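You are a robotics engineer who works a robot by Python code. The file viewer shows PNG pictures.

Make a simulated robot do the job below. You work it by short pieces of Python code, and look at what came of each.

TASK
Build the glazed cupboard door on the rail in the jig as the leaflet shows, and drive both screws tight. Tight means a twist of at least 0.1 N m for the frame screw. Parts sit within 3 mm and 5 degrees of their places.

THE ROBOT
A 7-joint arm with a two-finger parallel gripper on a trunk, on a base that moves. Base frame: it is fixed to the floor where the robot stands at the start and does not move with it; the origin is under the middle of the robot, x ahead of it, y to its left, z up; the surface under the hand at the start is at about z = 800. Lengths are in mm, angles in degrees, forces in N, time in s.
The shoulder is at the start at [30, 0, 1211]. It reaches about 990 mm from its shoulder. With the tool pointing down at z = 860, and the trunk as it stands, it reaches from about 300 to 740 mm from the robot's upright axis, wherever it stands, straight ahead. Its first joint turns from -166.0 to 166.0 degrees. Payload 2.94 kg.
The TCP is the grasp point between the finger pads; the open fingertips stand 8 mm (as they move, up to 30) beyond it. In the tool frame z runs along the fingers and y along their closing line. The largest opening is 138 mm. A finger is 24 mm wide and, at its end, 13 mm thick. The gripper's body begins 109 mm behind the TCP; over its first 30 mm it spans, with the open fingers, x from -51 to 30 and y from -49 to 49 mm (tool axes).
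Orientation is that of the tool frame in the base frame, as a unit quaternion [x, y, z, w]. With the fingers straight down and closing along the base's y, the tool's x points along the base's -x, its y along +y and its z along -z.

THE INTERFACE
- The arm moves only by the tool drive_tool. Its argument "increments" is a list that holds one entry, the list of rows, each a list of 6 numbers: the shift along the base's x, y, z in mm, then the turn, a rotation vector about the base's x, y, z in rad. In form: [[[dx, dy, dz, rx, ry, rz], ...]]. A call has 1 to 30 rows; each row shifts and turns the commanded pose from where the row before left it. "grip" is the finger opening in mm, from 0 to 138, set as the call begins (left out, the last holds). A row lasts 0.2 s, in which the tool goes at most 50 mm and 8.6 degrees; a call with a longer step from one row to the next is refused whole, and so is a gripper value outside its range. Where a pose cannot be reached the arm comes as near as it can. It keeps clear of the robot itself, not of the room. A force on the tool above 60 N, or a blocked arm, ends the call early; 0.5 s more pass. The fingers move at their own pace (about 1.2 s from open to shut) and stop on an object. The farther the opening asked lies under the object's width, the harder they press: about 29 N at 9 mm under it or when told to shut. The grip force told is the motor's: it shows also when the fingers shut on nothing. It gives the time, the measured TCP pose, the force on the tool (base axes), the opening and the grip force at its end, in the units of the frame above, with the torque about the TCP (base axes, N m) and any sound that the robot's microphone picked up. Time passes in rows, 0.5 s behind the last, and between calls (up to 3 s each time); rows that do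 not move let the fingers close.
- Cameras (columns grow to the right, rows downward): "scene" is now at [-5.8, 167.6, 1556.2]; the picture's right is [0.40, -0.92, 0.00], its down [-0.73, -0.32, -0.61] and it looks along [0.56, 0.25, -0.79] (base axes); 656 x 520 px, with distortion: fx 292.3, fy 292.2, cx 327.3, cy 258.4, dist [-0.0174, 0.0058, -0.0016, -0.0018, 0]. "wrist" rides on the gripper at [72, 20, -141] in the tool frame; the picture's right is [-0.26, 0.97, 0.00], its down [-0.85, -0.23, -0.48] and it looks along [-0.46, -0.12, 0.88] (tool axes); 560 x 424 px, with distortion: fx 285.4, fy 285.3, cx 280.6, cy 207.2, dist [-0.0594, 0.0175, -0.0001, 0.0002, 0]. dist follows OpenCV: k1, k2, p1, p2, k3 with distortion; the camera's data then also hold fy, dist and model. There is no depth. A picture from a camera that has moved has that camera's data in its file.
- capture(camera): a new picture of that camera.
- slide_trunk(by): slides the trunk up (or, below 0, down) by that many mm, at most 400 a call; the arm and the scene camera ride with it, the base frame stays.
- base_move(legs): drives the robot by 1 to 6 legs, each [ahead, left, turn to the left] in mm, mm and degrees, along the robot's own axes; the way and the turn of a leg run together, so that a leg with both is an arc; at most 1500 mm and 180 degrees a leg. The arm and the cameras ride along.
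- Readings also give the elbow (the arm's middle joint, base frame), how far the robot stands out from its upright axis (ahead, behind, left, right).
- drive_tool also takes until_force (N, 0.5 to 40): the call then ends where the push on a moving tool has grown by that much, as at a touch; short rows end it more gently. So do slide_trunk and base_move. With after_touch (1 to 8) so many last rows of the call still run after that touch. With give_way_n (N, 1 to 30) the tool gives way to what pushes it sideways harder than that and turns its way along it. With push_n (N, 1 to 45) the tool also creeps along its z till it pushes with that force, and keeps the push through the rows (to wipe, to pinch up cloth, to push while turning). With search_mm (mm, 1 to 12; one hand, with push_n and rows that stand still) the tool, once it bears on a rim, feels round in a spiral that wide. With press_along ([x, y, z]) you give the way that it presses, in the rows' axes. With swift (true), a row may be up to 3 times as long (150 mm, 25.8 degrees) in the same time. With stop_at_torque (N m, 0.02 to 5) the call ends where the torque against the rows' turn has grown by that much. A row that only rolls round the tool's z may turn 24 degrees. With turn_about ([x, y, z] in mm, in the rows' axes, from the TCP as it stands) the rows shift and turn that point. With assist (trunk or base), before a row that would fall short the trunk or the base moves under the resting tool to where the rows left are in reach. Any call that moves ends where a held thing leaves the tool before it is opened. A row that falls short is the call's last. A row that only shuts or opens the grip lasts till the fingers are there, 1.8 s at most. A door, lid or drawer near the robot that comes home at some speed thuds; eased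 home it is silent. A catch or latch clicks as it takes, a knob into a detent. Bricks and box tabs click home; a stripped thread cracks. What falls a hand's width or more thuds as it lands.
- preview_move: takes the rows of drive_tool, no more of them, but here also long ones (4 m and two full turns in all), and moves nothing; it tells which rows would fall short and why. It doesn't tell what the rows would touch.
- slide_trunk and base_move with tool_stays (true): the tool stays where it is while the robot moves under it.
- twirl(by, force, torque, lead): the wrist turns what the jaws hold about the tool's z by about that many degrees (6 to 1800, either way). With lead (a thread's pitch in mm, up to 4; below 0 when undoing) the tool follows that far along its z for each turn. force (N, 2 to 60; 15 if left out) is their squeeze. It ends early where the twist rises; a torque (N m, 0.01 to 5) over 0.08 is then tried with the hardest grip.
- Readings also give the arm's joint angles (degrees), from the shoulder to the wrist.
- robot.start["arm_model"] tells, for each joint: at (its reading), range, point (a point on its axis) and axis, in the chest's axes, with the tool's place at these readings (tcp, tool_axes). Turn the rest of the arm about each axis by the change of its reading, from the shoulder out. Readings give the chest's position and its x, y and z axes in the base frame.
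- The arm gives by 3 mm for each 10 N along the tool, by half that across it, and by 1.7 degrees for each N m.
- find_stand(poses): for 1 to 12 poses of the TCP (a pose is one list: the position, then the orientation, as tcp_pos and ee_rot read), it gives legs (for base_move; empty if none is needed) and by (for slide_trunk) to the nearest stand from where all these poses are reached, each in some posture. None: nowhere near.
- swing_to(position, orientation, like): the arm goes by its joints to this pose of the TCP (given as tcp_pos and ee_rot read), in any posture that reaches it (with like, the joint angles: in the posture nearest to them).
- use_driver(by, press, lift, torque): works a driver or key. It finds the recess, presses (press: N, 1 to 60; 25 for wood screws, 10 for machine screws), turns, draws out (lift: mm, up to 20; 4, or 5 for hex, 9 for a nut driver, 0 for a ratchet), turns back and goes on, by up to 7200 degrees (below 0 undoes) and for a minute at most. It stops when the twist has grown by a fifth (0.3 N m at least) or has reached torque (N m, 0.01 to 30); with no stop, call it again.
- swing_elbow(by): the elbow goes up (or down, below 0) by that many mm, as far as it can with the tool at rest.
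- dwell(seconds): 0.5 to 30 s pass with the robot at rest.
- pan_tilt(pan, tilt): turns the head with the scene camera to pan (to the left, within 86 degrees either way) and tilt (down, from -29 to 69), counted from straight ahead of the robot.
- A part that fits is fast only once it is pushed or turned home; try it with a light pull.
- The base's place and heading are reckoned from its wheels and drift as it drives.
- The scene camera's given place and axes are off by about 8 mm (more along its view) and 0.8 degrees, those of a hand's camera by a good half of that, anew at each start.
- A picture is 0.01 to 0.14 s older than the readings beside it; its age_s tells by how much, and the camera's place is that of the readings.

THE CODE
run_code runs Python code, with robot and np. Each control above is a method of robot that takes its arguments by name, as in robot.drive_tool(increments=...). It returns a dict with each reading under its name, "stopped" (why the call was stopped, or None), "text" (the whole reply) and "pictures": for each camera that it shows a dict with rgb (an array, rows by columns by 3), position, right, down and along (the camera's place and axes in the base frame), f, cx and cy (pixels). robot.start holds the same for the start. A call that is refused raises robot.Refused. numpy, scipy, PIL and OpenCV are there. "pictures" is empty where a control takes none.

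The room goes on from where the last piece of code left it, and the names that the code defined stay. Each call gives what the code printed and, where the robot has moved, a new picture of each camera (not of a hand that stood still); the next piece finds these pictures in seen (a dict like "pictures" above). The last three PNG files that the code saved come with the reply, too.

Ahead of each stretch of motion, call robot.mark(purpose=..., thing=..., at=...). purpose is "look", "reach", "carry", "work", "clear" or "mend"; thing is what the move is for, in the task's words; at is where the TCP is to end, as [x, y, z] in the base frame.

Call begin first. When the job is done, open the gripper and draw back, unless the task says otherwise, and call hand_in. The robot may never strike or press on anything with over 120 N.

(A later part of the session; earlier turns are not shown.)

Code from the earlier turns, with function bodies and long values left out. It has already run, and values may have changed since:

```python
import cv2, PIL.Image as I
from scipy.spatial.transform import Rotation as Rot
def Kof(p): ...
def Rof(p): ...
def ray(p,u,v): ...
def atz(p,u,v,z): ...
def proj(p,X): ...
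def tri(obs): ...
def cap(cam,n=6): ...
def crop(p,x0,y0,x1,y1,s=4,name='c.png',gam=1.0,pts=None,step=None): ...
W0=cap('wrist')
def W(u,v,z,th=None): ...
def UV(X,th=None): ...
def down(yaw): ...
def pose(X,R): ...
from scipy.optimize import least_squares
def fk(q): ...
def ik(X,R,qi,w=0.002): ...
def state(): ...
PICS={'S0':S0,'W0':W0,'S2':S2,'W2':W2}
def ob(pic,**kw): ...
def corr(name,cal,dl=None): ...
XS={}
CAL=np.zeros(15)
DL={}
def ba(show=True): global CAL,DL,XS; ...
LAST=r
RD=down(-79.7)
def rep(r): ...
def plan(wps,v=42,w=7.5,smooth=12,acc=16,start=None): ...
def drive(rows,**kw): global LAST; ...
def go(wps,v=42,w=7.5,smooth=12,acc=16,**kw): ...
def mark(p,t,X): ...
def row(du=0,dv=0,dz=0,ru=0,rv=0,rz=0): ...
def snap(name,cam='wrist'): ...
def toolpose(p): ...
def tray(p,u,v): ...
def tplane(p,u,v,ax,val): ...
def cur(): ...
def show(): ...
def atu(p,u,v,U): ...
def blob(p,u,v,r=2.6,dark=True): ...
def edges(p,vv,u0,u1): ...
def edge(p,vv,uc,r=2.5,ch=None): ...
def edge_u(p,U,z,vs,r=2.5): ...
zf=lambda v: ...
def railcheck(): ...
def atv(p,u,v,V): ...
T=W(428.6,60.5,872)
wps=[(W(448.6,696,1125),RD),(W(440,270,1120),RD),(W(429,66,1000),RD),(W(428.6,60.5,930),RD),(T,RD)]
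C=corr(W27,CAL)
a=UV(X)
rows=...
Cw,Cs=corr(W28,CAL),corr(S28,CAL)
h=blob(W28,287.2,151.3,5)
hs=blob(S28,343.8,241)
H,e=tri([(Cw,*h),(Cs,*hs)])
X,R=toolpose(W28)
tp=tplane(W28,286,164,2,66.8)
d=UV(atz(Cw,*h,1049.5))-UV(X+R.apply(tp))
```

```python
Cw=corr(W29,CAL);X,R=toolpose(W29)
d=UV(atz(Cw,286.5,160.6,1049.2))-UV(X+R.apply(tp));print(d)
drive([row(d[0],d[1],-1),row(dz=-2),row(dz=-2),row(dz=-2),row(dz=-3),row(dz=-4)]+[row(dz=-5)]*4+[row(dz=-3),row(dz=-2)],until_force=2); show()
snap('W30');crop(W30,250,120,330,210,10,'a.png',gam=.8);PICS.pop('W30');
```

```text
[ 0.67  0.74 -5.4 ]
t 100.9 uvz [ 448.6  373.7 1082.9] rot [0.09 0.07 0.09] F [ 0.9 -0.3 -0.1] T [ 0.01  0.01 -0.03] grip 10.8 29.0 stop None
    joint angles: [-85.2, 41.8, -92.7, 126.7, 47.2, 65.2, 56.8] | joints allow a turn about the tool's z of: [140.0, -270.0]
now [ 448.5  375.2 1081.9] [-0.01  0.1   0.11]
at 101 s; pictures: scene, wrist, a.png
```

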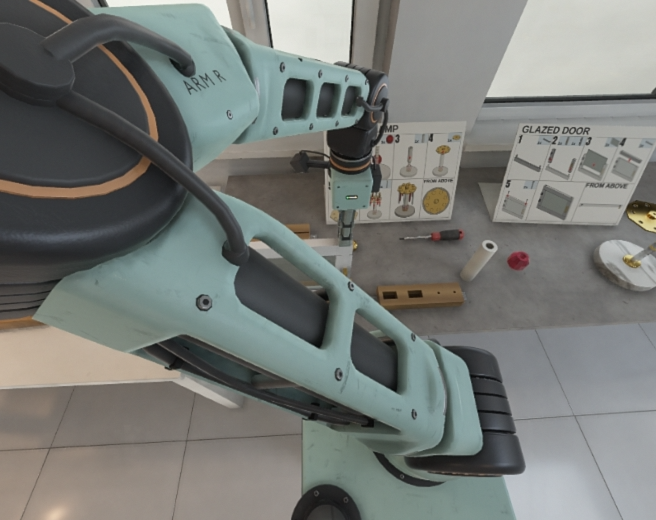

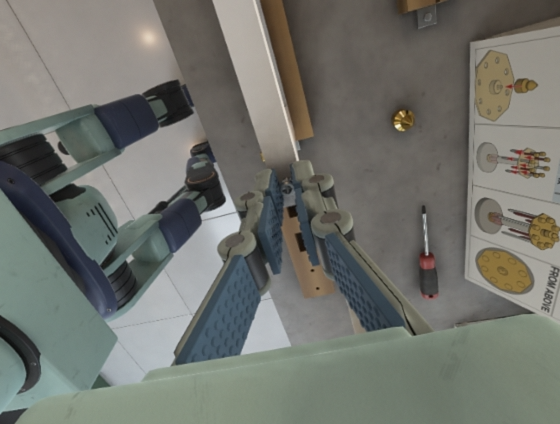

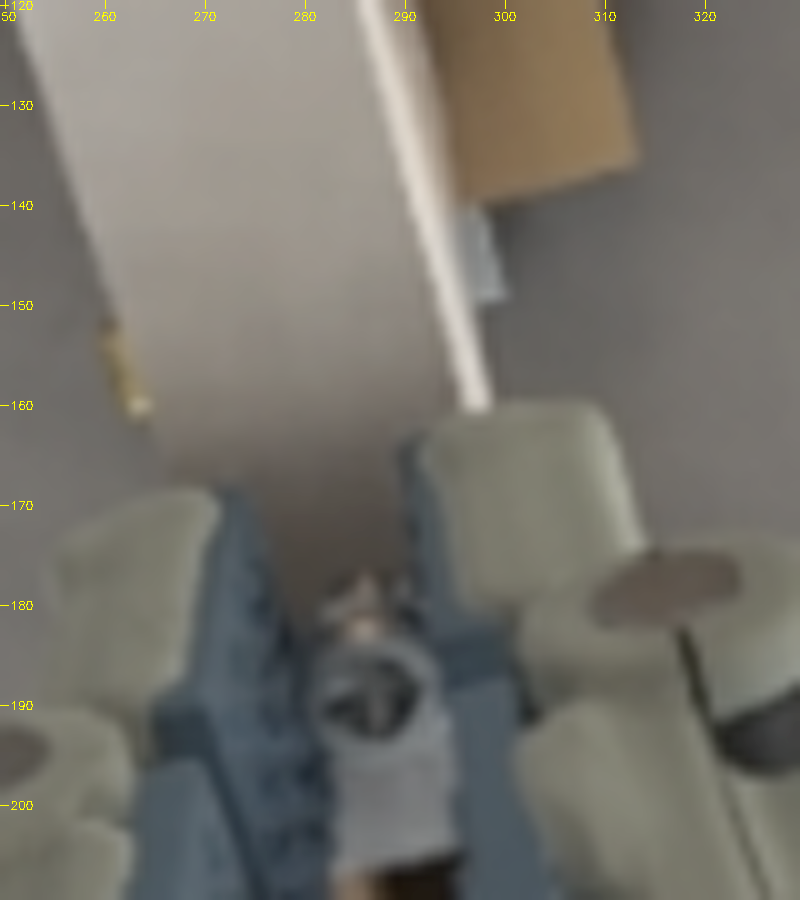

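```python
mark('clear','frame screw',W(448.5,375,1120))
drive([row()],grip=24); show()
snap('W31');snap('S31','scene');crop(W31,250,140,330,220,10,'a.png',gam=.8)
for k in ('W31','S31'): PICS.pop(k,None)
crop(W19,150,140,450,370,4,'b.png',gam=.7,step=10)
# rectified views of the driver on the plane z=812
def rect(p,u0,u1,v0,v1,z,s=4):
    C=corr(p,CAL);vv,uu=np.meshgrid(np.arange(v1,v0,-1/s),np.arange(u1,u0,-1/s))
    zz=z(vv) if callable(z) else np.full_like(vv,z)
    X=W(uu.ravel(),vv.ravel(),zz.ravel()).T;m=proj(C,X).reshape(*uu.shape,2).astype(np.float32)
    im=cv2.remap(p['rgb'],m[...,0],m[...,1],cv2.INTER_CUBIC);im=(255*(im/255.)**.7).astype(np.uint8)
    for v in range(-(-v0//10)*10,v1,10): x=int((v1-v)*s);cv2.line(im,(x,0),(x,6),(255,255,0));cv2.putText(im,str(v),(x-10,17),0,.35,(255,255,0))
    for u in range(-(-u0//10)*10,u1,10): y=int((u1-u)*s);cv2.line(im,(0,y),(6,y),(255,255,0));cv2.putText(im,str(u),(8,y+4),0,.35,(255,255,0))
    return im
zf=lambda v:802+(171-v)*12/190
I.fromarray(np.vstack([rect(p,610,665,-50,190,zf) for p in (W3,W4,W9,W19,W0)])).save('c.png')
```

```text
t 101.5 uvz [ 448.5  373.3 1082.8] rot [ 0.16 -0.01 -0.32] F [0.2 0.4 0.1] T [-0.03 -0.03 -0.03] grip 23.7 0.1 stop None
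    mean force: [0.03, 0.27, 0.18] | joint angles: [-85.2, 41.9, -92.8, 126.8, 47.3, 65.2, 57.2] | joints allow a turn about the tool's z of: [140.0, -270.0]
now [ 448.6  373.3 1082.2] [-0.05 -0.03 -0.52]
at 102 s; pictures: scene, wrist, a.png, b.png, c.png
```

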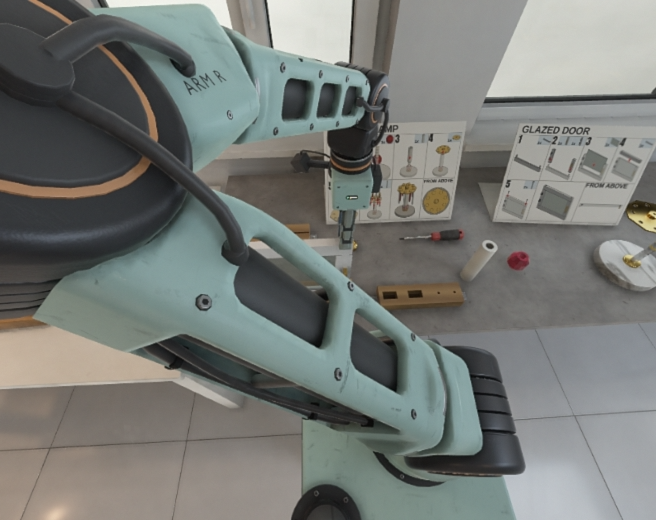

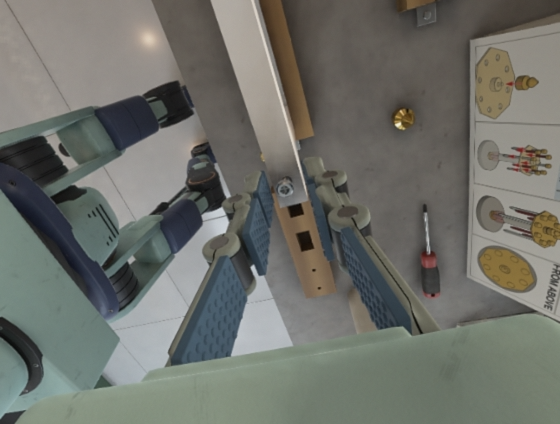

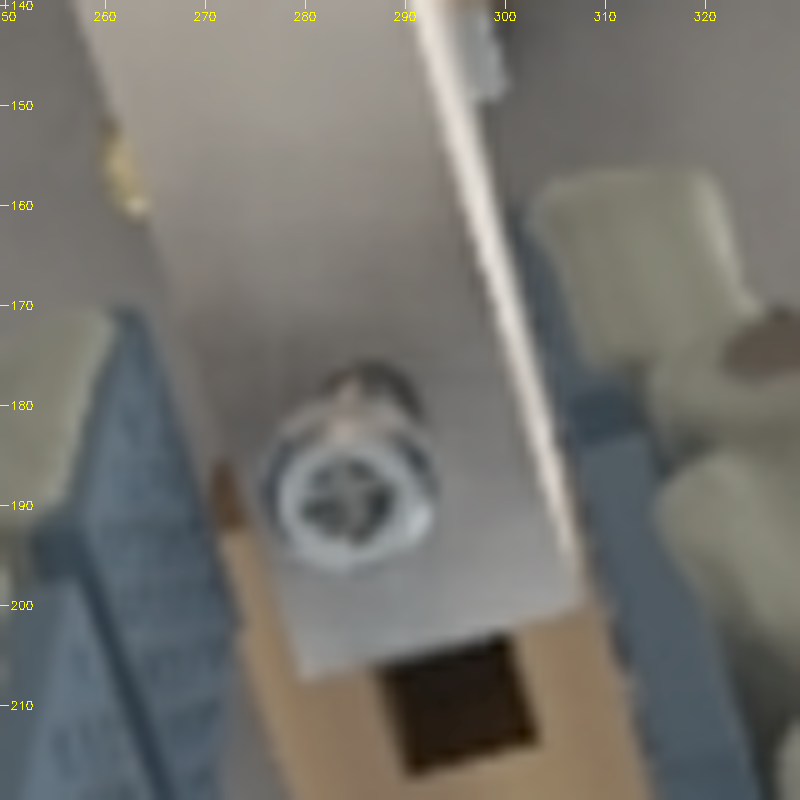

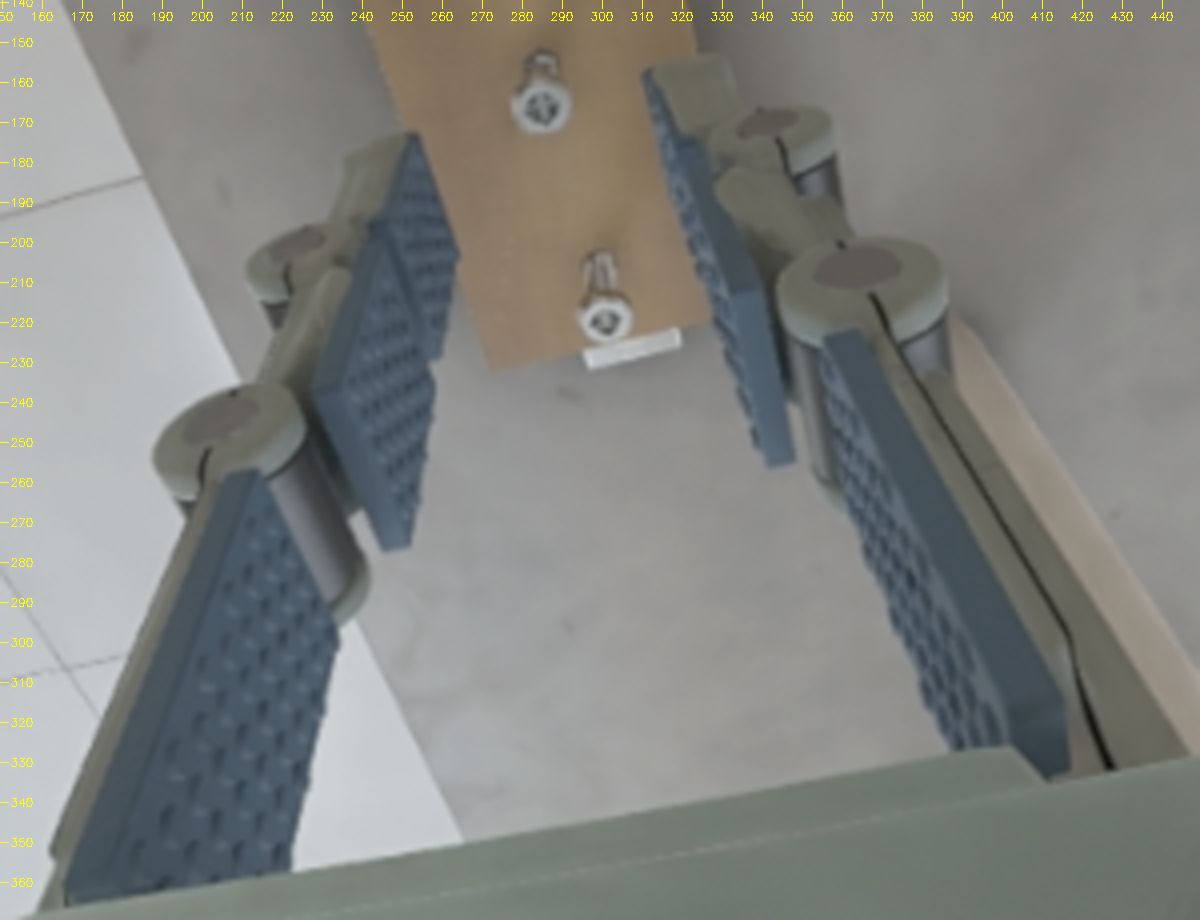

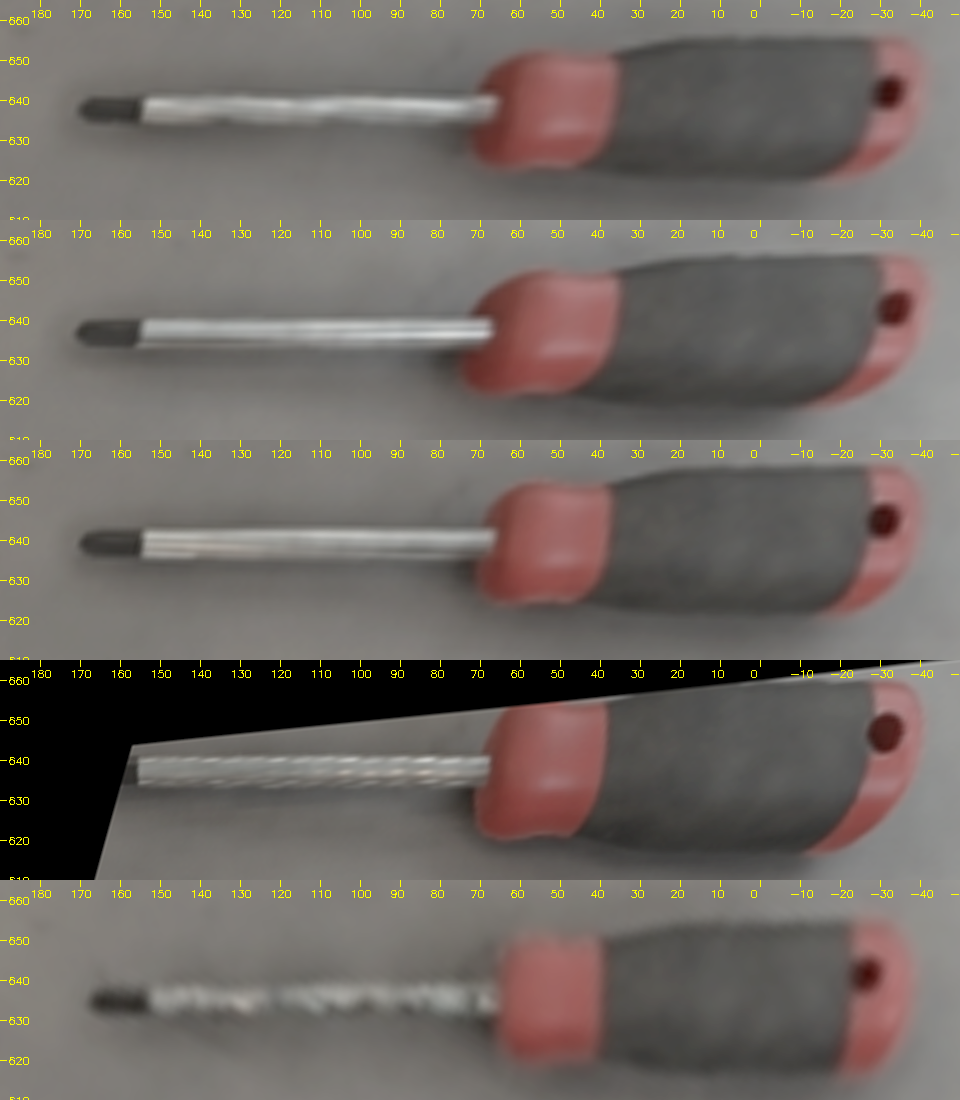

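```python
for nm,a,b in [('tip',(254,173),(309.7,157.5)),('distal top',(246,194.5),(319,174.5)),('mid top',(233,236),(333.5,212.5)),('mid top far',(252,276.5),(341,256.5)),('prox',(213.5,256.5),(355,224))]:
    # mirror triangulation
    o1,d1=tray(W19,*a);o2,d2=tray(W19,*b);M=np.array([1,-1,1]);o1=o1*M;d1=d1*M
    t=np.linalg.lstsq(np.c_[d1,-d2],o2-o1,rcond=None)[0];print(nm,o1+d1*t[0],o2+d2*t[1])
C=corr('W19',CAL,DL['W19'])
print('pocket',[UV(atz(C,u,v,827)) for u,v in[(235,43.5),(268.5,34),(283.5,92.5),(252.5,101.5)]])
C=corr(W27,CAL);print('hole',UV(atz(C,*blob(W27,267.5,111,7),827)))
C=corr(S22,CAL);print('bead',UV(atz(C,518,261,815)),'lamp',UV(atz(C,594,265,810)),'leaf',UV(atz(C,326,223.5,797)),UV(atz(C,457,219,797)),UV(atz(C,493,222,797)))
crop(W19,215,15,315,115,8,'a.png',gam=.6);crop(W27,250,95,290,130,16,'b.png',gam=.6,step=5)
print(UV(LAST['chest position']),LAST['trunk travel left (down, up)'])
def tilt(el): return Rot.from_rotvec(np.radians(90-el)*W(1,0,0))*RD
for el in (90,75,60,45):
    R=tilt(el);T=W(637.7,5,813)-R.apply([0,0,20])
    print(el,robot.preview_move(increments=[plan([(W(448.5,373,1125),RD),(W(620,30,1050),R),(T,R)])])['text'])
```

```text
tip [10.67 18.77 33.55] [11.13 18.78 33.7 ]
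distal top [ 9.83 21.14  3.76] [10.49 21.15  4.03]
mid top [ 10.17  22.14 -38.44] [ 10.04  22.14 -38.51]
mid top far [-13.44  21.22 -38.99] [-13.19  21.22 -38.79]
prox [ 10.48  28.33 -51.13] [ 10.48  28.33 -51.13]
pocket [array([417.48, 189.17, 827.  ]), array([440.51, 188.28, 827.  ]), array([440.14, 150.43, 827.  ]), array([417.08, 150.65, 827.  ])]
hole [429.14 105.15 827.  ]
bead [ 525.6  -170.06  815.  ] lamp [ 502.74 -400.27  810.  ] leaf [715.27 400.38 797.  ] [714.32 -45.2  797.  ] [ 695.38 -163.89  797.  ]
[  75.73  297.05 1210.5 ] [-431.0, 23.0]
90 every row is in reach
75 every row is in reach
60 every row is in reach
45 would fall short: row 16, 17, 18, 19 (row 16: the arm is stretched; short by 30.0 mm and 0.0 degrees; no clear posture reaches the last pose from here; it does with the base 71.0 mm ahead and -71.0 to the left; it does with the tool turned by [4.0, -21.0, -21.0] degrees about the base axes; with assist the robot looks for a place from which the rows are in reach)
at 102 s; pictures: scene, wrist, a.png, b.png
```

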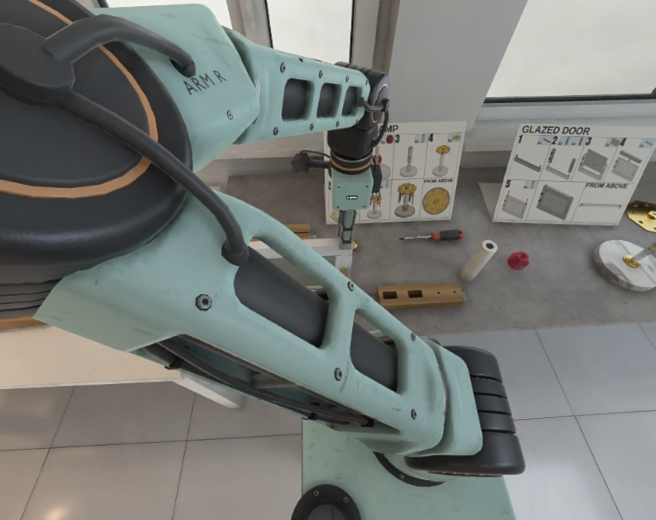

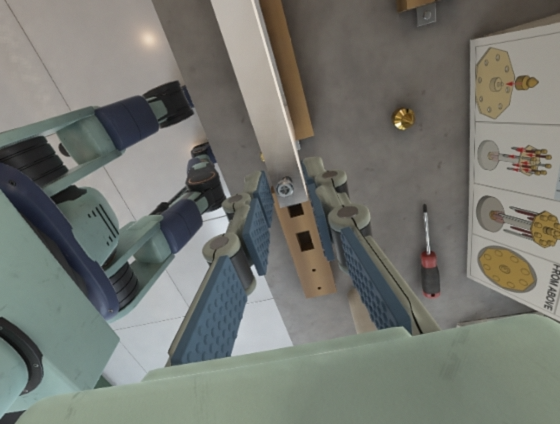

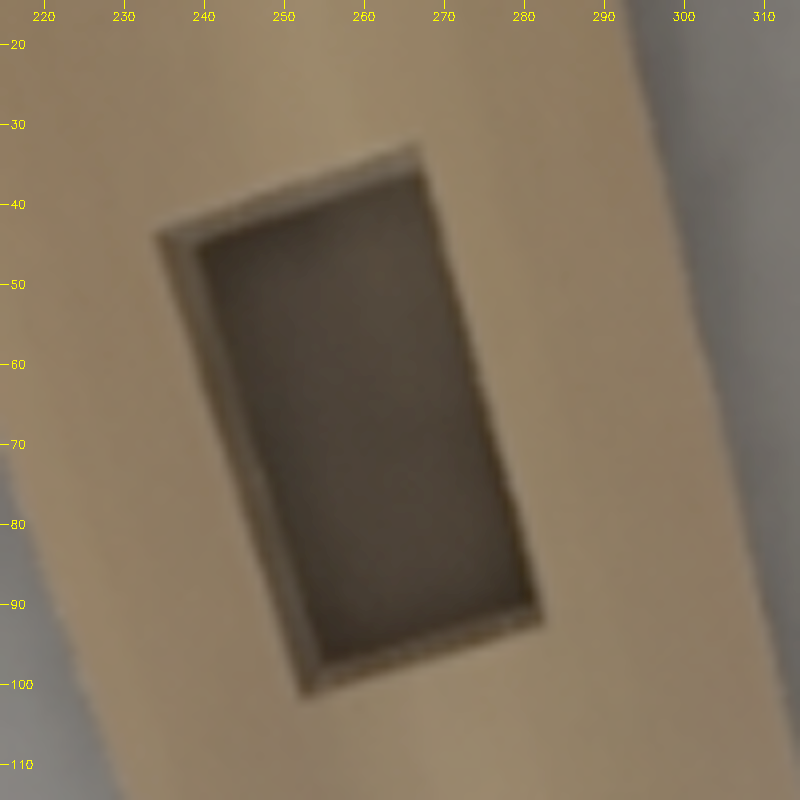

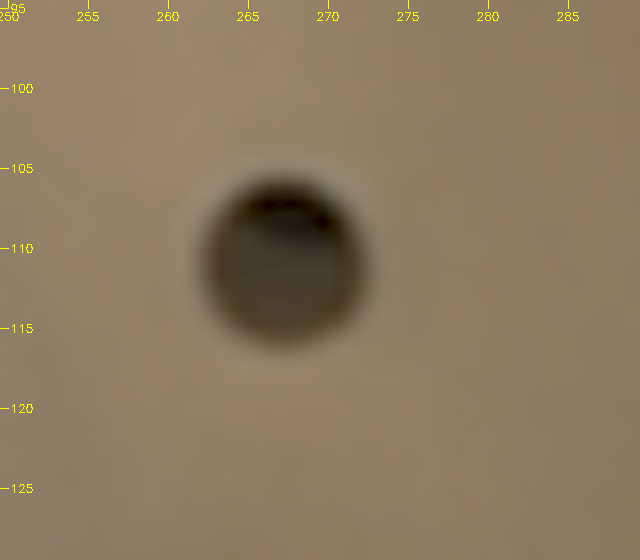

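```python
T=W(637.7,6,834)
mark('reach','screwdriver',W(637.7,6,830))
go([(W(448.6,373.3,1125),RD),(W(570,200,1100),RD),(W(637.7,15,960),RD),(W(637.7,6,890),RD),(T,RD)],v=44,acc=12,smooth=12,grip=52); show()
snap('W32');PICS.pop('W32');crop(W32,190,0,400,300,3,'a.png',gam=.8,step=10)
```

```text
t 105.5 uvz [637.4   5.8 835.5] rot [0.09 0.07 0.09] F [0.5 0.1 0.2] T [ 0.02  0.02 -0.03] grip 51.4 0.0 stop None
    joint angles: [0.6, 77.4, -52.3, 72.0, 63.1, 60.1, 28.7] | joints allow a turn about the tool's z of: [140.0, -260.0]
now [638.3   7.2 835.6] [0.06 0.05 0.03]
at 105 s; pictures: scene, wrist, a.png
```

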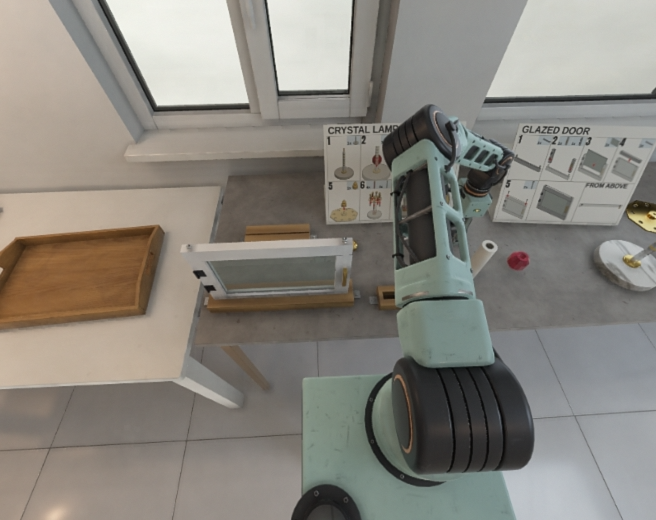

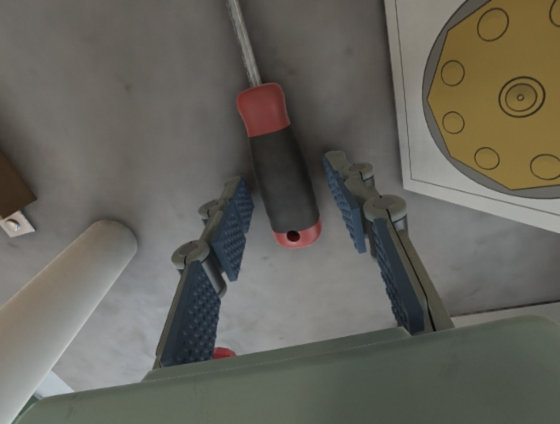

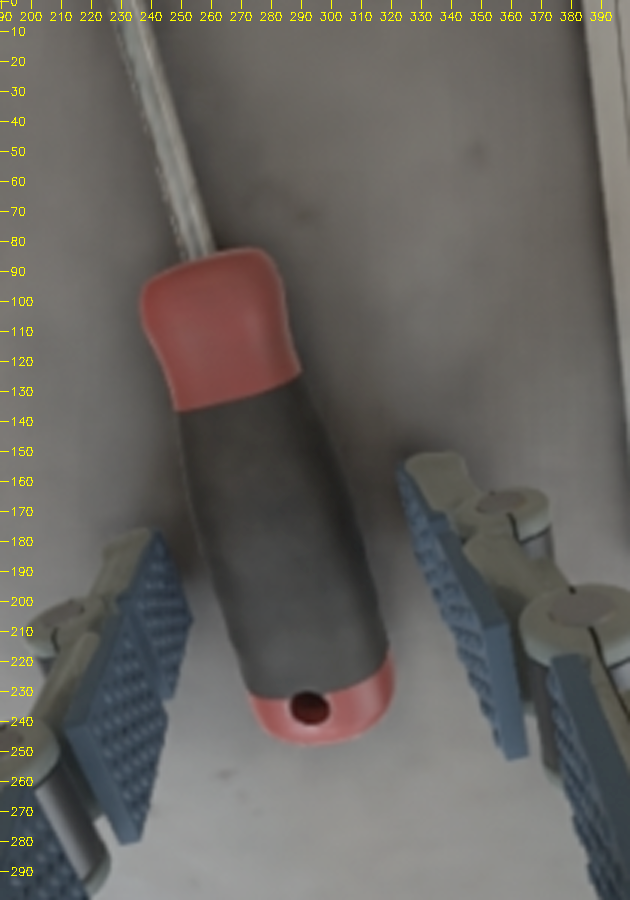

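```python
print([tplane(W32,u,v,2,23).round(1) for u,v in[(260,190),(312,175),(272,229),(319.5,216),(247.5,136),(290,124)]],tplane(W32,257,85,2,27),tplane(W32,232,0,2,30))
drive([row(-.3,-.5,-3),row(dz=-2)],until_force=3); show()
drive([row()],grip=27); show()
G=cur()
snap('W33');PICS.pop('W33');crop(W33,190,0,400,300,3,'a.png',gam=.8,step=10)
```

```text
[array([  2.3, -16.5,  23. ]), array([ 3.4, 17.5, 23. ]), array([-27.7, -17.5,  23. ]), array([-26.4,  15.9,  23. ]), array([ 37.1, -13.2,  23. ]), array([37.1, 12.3, 23. ])] [61.82  0.14 27.  ] [103.59  -0.09  30.  ]
t 106.4 uvz [638.3   5.3 830.1] rot [0.   0.   0.09] F [ 0.8 -0.8  0.8] T [-0.03 -0.03 -0.02] grip 51.4 0.1 stop None
    joint angles: [1.0, 78.0, -52.0, 71.3, 63.2, 59.8, 28.8] | joints allow a turn about the tool's z of: [140.0, -260.0]
now [638.4   5.6 829.9] [-0.05 -0.02  0.1 ]
t 107.1 uvz [638.    5.2 830.3] rot [0.   0.   0.41] F [-0.3  0.4  1.2] T [ 0.02 -0.01  0.  ] grip 33.1 17.0 stop None
    mean force: [-0.16, 0.02, 0.62] | joint angles: [1.0, 78.0, -52.0, 71.4, 63.2, 59.7, 28.4] | joints allow a turn about the tool's z of: [140.0, -260.0]
now [638.1   5.1 829.5] [-0.02  0.01  0.52]
at 107 s; pictures: scene, wrist, a.png
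```

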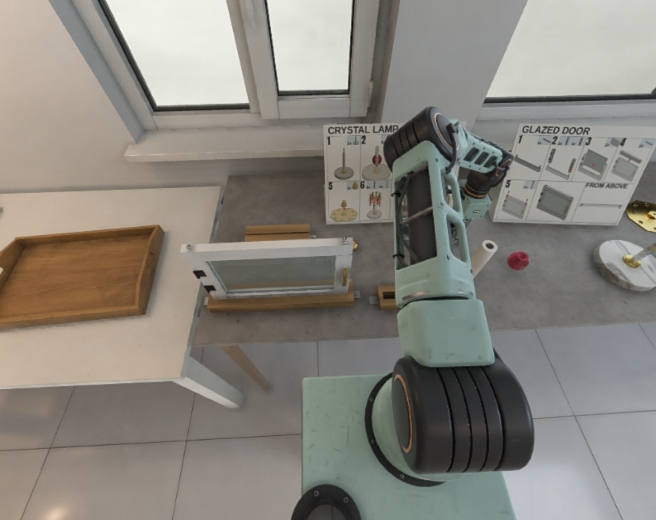

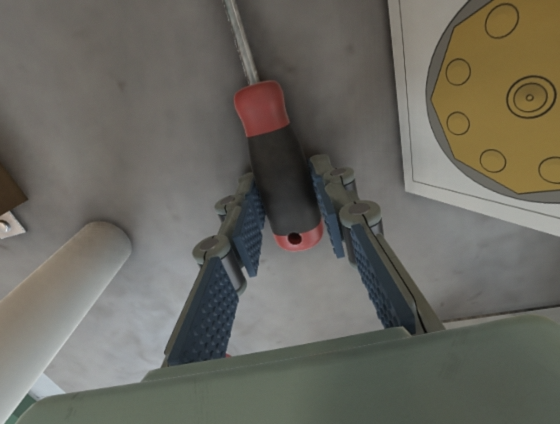

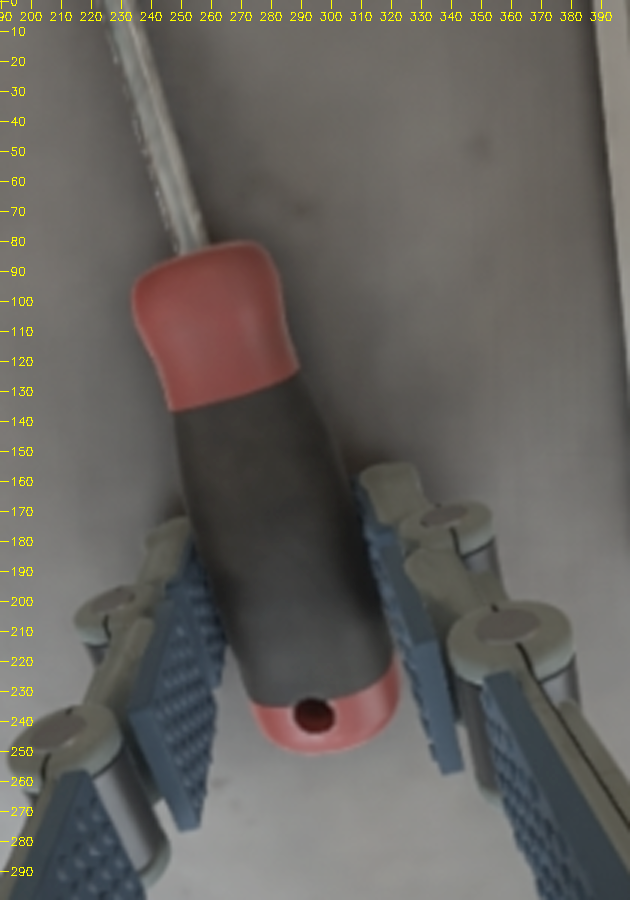

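```python
PV=np.array([0,0,15.5]);LD=166.4
def pivpose(tip,elev,el):
    R=tilt(el);P=W(*tip)-LD*W(0,np.cos(np.radians(elev)),-np.sin(np.radians(elev)));return P-R.apply(PV),R
T,R1=pivpose((429.3,180,838),44.1,130);print(UV(T))
mark('carry','screwdriver',T)
wps=[(W(638,8,885),RD),(W(560,68,990),tilt(110)),(T+[0,0,28],R1),(T,R1)]
print(robot.preview_move(increments=[plan(wps,v=42,acc=12,smooth=12)])['text'])
go(wps,v=42,acc=12,smooth=12); show()
snap('W34');snap('S34','scene');crop(W34,190,0,400,300,3,'a.png',gam=.8,step=10);crop(S34,360,200,500,320,7,'b.png')
for k in ('W34','S34'): PICS.pop(k,None)
```

```text
[429.3   70.47 965.67]
every row is in reach
t 109.9 uvz [428.6  72.  966.2] rot [-39.93   0.03  -0.11] F [-0.6 -0.8 -1.1] T [-0.01 -0.03  0.03] grip 33.1 16.5 stop None
    joint angles: [-51.4, 63.6, -69.8, 136.3, 62.4, 19.7, 29.5] | joints allow a turn about the tool's z of: [150.0, -330.0]
now [428.3  71.9 966.7] [-39.88  -0.08  -0.03]
at 110 s; pictures: scene, wrist, a.png, b.png
```

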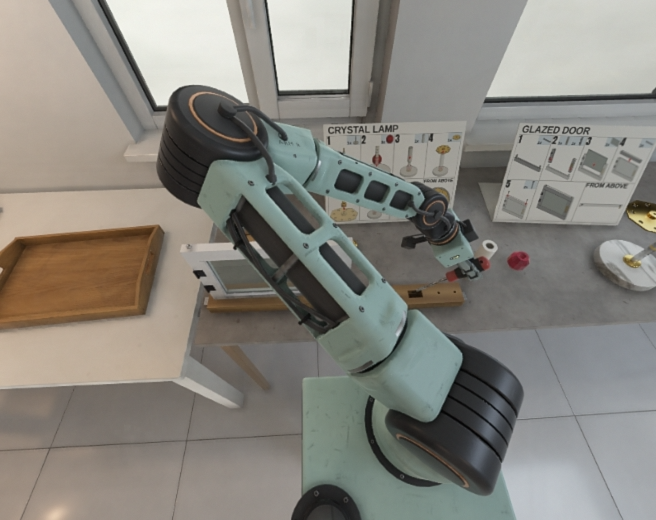

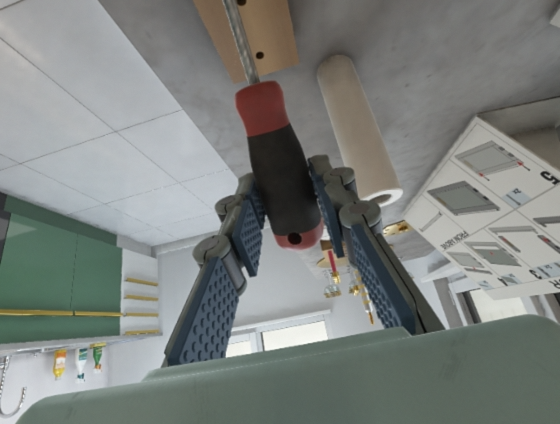

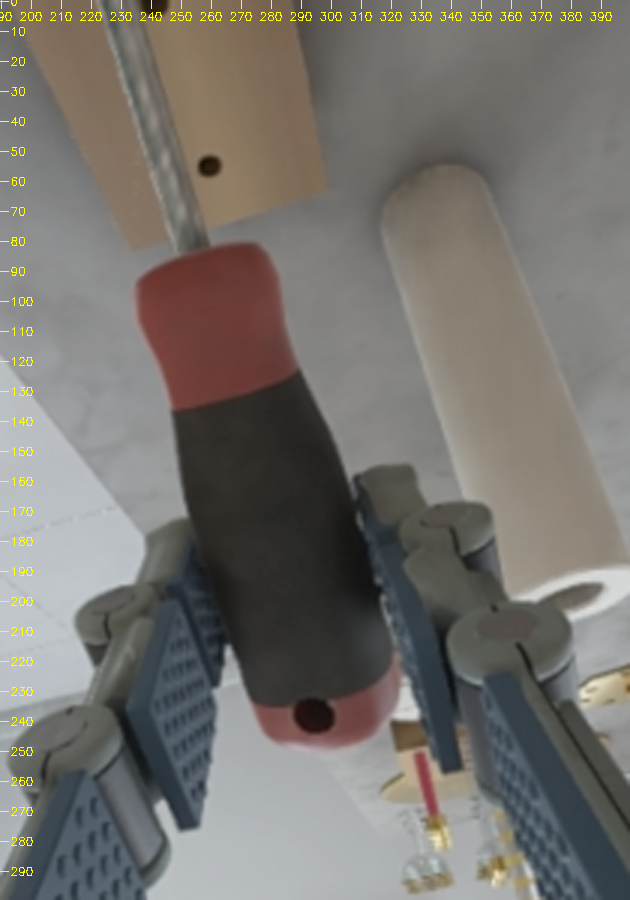

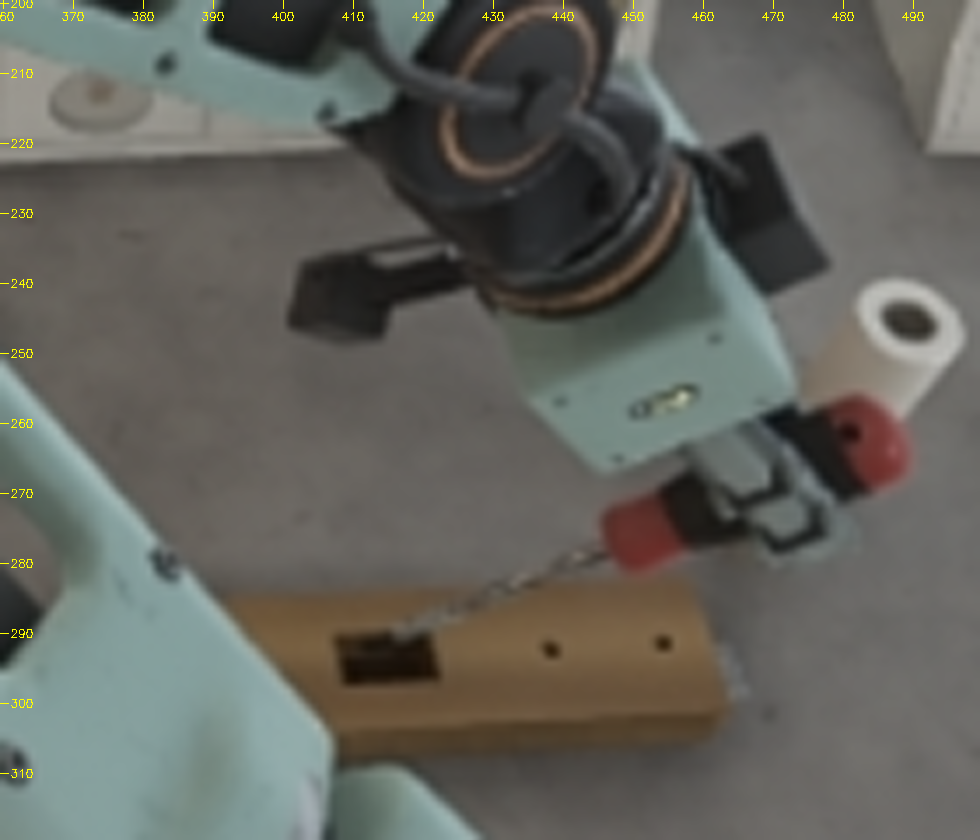

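```python
def rows_of(poses):
    X,R=cur();out=[]
    for T,Q in poses:
        out.append([float(a) for a in np.r_[T-X,(Q*R.inv()).as_rotvec()]]);X,R=T,Q
    return out
ps=[pivpose((429,182,828),44.1,130),pivpose((429,183,820),44.1,130),pivpose((429,185.5,815.5),44.6,130)]
for s in np.linspace(0,.7,11)[1:]: ps.append(pivpose((429,187,815),44.1+45.9*s,130-40*s))
mark('work','screwdriver',pivpose((429,185.5,815),90,90)[0])
print(robot.preview_move(increments=[rows_of(ps)])['text'])
drive(rows_of(ps),until_force=9); show(); print(UV(ps[-1][0]))
snap('W35');snap('S35','scene');crop(W35,190,0,400,300,3,'a.png',gam=.8,step=10);crop(S35,360,200,500,320,7,'b.png')
for k in ('W35','S35'): PICS.pop(k,None)
```

```text
every row is in reach
t 114.9 uvz [430.  150.9 988.7] rot [-12.31  -0.11  -0.1 ] F [ 0.1 -0.1 -0.6] T [-0.11  0.02  0.02] grip 31.3 13.3 stop None
    joint angles: [-47.8, 44.3, -75.4, 134.2, 53.5, 40.0, 25.0] | joints allow a turn about the tool's z of: [160.0, -310.0]
now [430.4 151.1 989.3] [-12.28  -0.01  -0.08]
[429.   150.62 991.78]
at 115 s; pictures: scene, wrist, a.png, b.png
```

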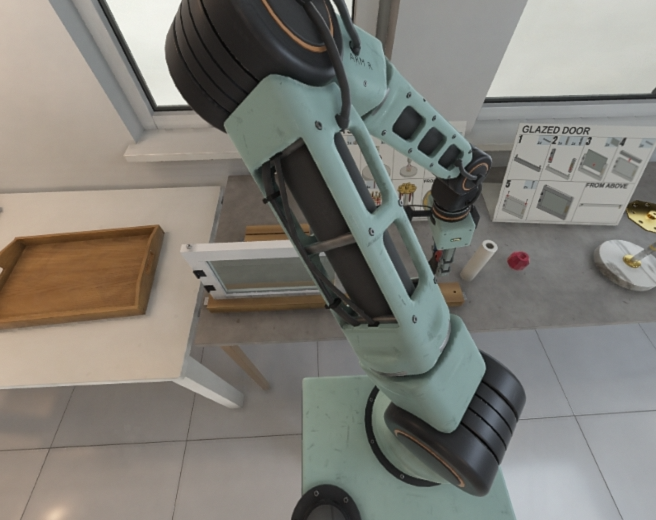

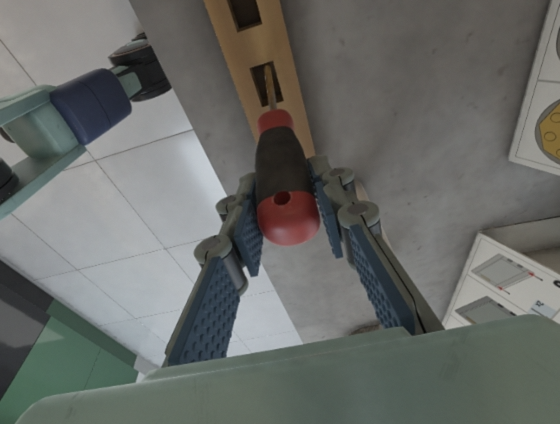

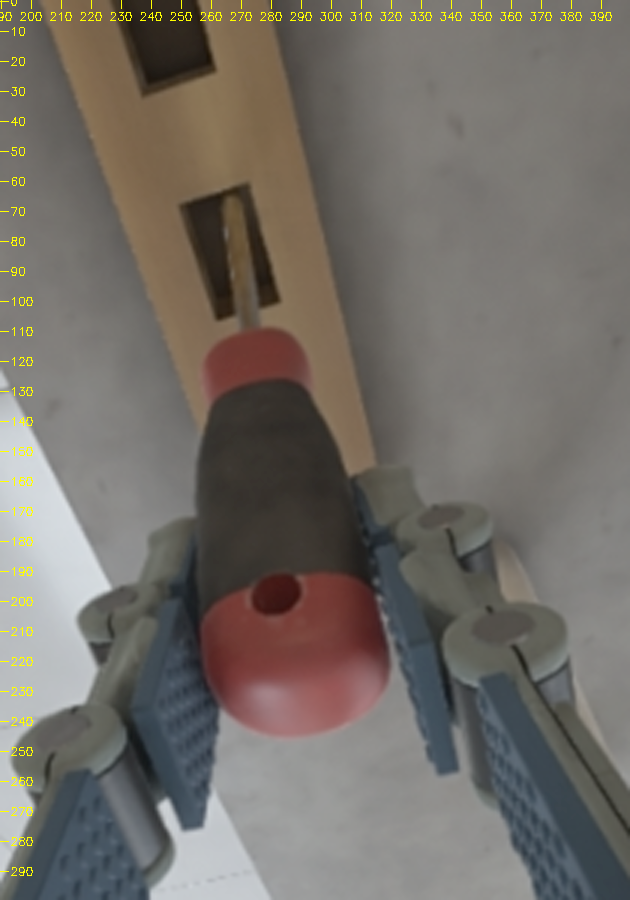

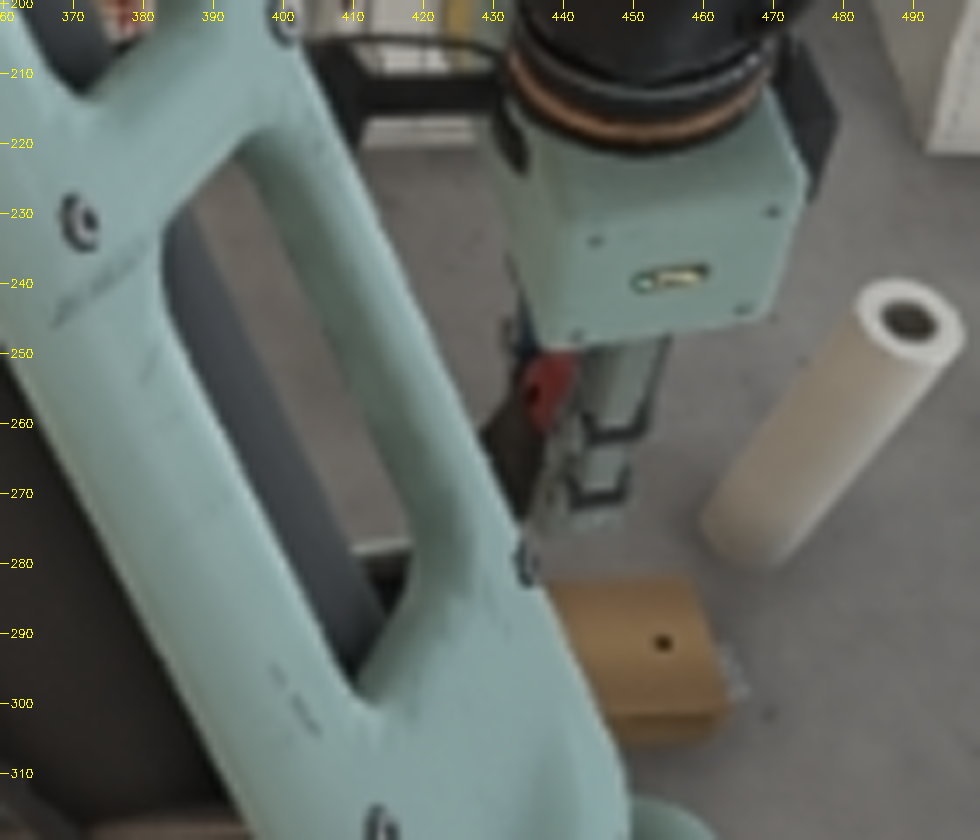

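```python
from scipy import ndimage as ndi
def redpts(p,roi=(200,40,360,290)):
    im=p['rgb'].astype(float);s=ndi.gaussian_filter(im[...,0]-im[...,1]*1.25-np.clip(im[...,1]-im[...,2],0,None)*1.5,.5)
    k=4;x0,y0,x1,y1=roi;b=cv2.resize(s[y0:y1,x0:x1],None,fx=k,fy=k,interpolation=cv2.INTER_CUBIC)>12
    cs,_=cv2.findContours(b.astype(np.uint8),cv2.RETR_EXTERNAL,cv2.CHAIN_APPROX_NONE);cs=sorted(cs,key=cv2.contourArea)[::-1][:2]
    cs=sorted(cs,key=lambda c:-c[:,0,1].mean())
    return [((c[::14,0]+.5)/k-.5+[x0,y0]) for c in cs]
def trays(p,uv):
    L=[tray(p,*a) for a in uv];return L[0][0],np.array([l[1] for l in L])
def axis(ps):
    d=np.array([np.sin(np.radians(ps[3]))*np.cos(np.radians(ps[4])),np.sin(np.radians(ps[4])),np.cos(np.radians(ps[3]))*np.cos(np.radians(ps[4]))]);return np.array(ps[:3]),d
def circles(sh):
    # a measured from first grasp point (v=5.1)
    a1,r1,ab,n1,a2,r2,a3,r3,c3=sh
    t=np.linspace(0,np.pi/2,14)
    cap_=np.c_[a1+(ab-a1)*np.sin(t)**(2/n1),r1*np.clip(np.cos(t),1e-4,1)**(2/n1)]
    fr=np.r_[np.c_[np.linspace(a2,a3-c3,6),r2+(r3-r2)*np.array([0,-.3,0,.4,.85,1])],np.c_[a3-c3+c3*np.sin(t),r3-c3+c3*np.cos(t)]]
    return cap_,fr
def outline(p,ps,sh):
    c,d=axis(ps);e1=np.cross([0,1,0],d);e1/=np.linalg.norm(e1);e2=np.cross(d,e1);th=np.linspace(0,2*np.pi,73)
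    X,R=toolpose(p);C=corr(p,CAL);out=[]
    for cs in circles(sh):
        pts=c+cs[:,0,None,None]*d+cs[:,1,None,None]*(np.cos(th)[:,None]*e1+np.sin(th)[:,None]*e2)
        cc=(X+R.apply(pts.reshape(-1,3))-C['position'])@Rof(C);n=cc[:,:2]/cc[:,2:];r2=(n**2).sum(1,keepdims=True)
        uv=n*(1+C['dist'][0]*r2+C['dist'][1]*r2**2)*C['f']+[C['cx'],C['cy']]
        h=uv[ConvexHull(uv).vertices];out.append((np.r_[h,h[:1]],uv[:73]))
    return out
from scipy.spatial import ConvexHull
def pdist(P,L):
    A=L[:-1];B=L[1:]-A;t=np.clip(((P[:,None]-A)*B).sum(2)/((B*B).sum(1)+1e-9),0,1);return np.linalg.norm(P[:,None]-A-t[...,None]*B,axis=2).min(1)
def dres(p,pts,ps,sh):
    return np.concatenate([np.minimum(pdist(P,h),pdist(P,r)) for P,(h,r) in zip(pts,outline(p,ps,sh))])
SH=np.array([-22,16,-35,2.5,38,12.7,63,13.3,6.])
p34,p35=redpts(W33),redpts(W35)
s=least_squares(lambda x:np.r_[dres(W33,p34,np.r_[0,x[0:4]],x[9:]),dres(W35,p35,x[4:9],x[9:]),(x[1]-15.5)*3,(x[2]-85.9)*3,(x[9:]-SH)*.2],np.r_[0,15.5,85.9,0, 0,0,15.5,26,0,SH],loss='soft_l1',f_scale=.5)
print(s.x,np.median(abs(s.fun)));SH=s.x[9:];PS=s.x[4:9]
def overlay(p,ps,name):
    X,R=toolpose(p);c,d=axis(ps)
    pts=np.r_[np.concatenate([np.r_[h[::2],r[::3]] for h,r in outline(p,ps,SH)]),proj(corr(p,CAL),X+R.apply(c+np.array([80,100,120,140,151,LD])[:,None]*d))]
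    q=dict(p);crop(q,220,40,350,270,5,name,gam=.7,step=10);im=np.array(I.open(name))
    for u,v in pts: cv2.circle(im,(int((u-220+.5)*5),int((v-40+.5)*5)),1,(0,255,255),-1)
    I.fromarray(im).save(name)
overlay(W33,np.r_[0,s.x[:4]],'a.png');overlay(W35,PS,'b.png')
c,d=axis(PS);X,R=toolpose(W35);print('tip',c+LD*d,UV(X+R.apply(c+LD*d)))
```

```text
code63:17: RuntimeWarning: divide by zero encountered in power
  cap_=np.c_[a1+(ab-a1)*np.sin(t)**(2/n1),r1*np.clip(np.cos(t),1e-4,1)**(2/n1)]
code63:25: RuntimeWarning: invalid value encountered in matmul
  cc=(X+R.apply(pts.reshape(-1,3))-C['position'])@Rof(C);n=cc[:,:2]/cc[:,2:];r2=(n**2).sum(1,keepdims=True)
Traceback (most recent call last):
  File "code63", line 36, in <module>
    s=least_squares(lambda x:np.r_[dres(W33,p34,np.r_[0,x[0:4]],x[9:]),dres(W35,p35,x[4:9],x[9:]),(x[1]-15.5)*3,(x[2]-85.9)*3,(x[9:]-SH)*.2],np.r_[0,15.5,85.9,0, 0,0,15.5,26,0,SH],loss='soft_l1',f_scale=.5)
  File "code63", line 36, in <lambda>
    s=least_squares(lambda x:np.r_[dres(W33,p34,np.r_[0,x[0:4]],x[9:]),dres(W35,p35,x[4:9],x[9:]),(x[1]-15.5)*3,(x[2]-85.9)*3,(x[9:]-SH)*.2],np.r_[0,15.5,85.9,0, 0,0,15.5,26,0,SH],loss='soft_l1',f_scale=.5)
                                   ~~~~^^^^^^^^^^^^^^^^^^^^^^^^^^^^^^^
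  File "code63", line 33, in dres
    return np.concatenate([np.minimum(pdist(P,h),pdist(P,r)) for P,(h,r) in zip(pts,outline(p,ps,sh))])
                                                                                    ~~~~~~~^^^^^^^^^
  File "code63", line 27, in outline
    h=uv[ConvexHull(uv).vertices];out.append((np.r_[h,h[:1]],uv[:73]))
         ~~~~~~~~~~^^^^
ValueError: Points cannot contain NaN
at 115 s; pictures: none, as the robot has not moved
```

```python
crop(W33,220,40,350,270,5,'a.png',gam=.7,step=10,pts=np.concatenate(p34));crop(W35,220,40,350,270,5,'b.png',gam=.7,step=10,pts=np.concatenate(p35))
print([len(a) for a in p34+p35],[a.mean(0) for a in p34+p35])
print(W35['rgb'][118,275],W35['rgb'][220,280],W35['rgb'][233,282],W35['rgb'][100,295],W35['rgb'][160,280],W33['rgb'][243,300],W33['rgb'][240,310])
```

```text
[34, 47, 50, 25] [array([300.13, 238.26]), array([260.8 , 108.53]), array([288.56, 216.55]), array([273.95, 120.62])]
[91 40 34] [100  43  40] [146 105 110] [109  87  64] [38 34 30] [135  86  87] [136  80  80]
at 115 s; pictures: a.png, b.png
```

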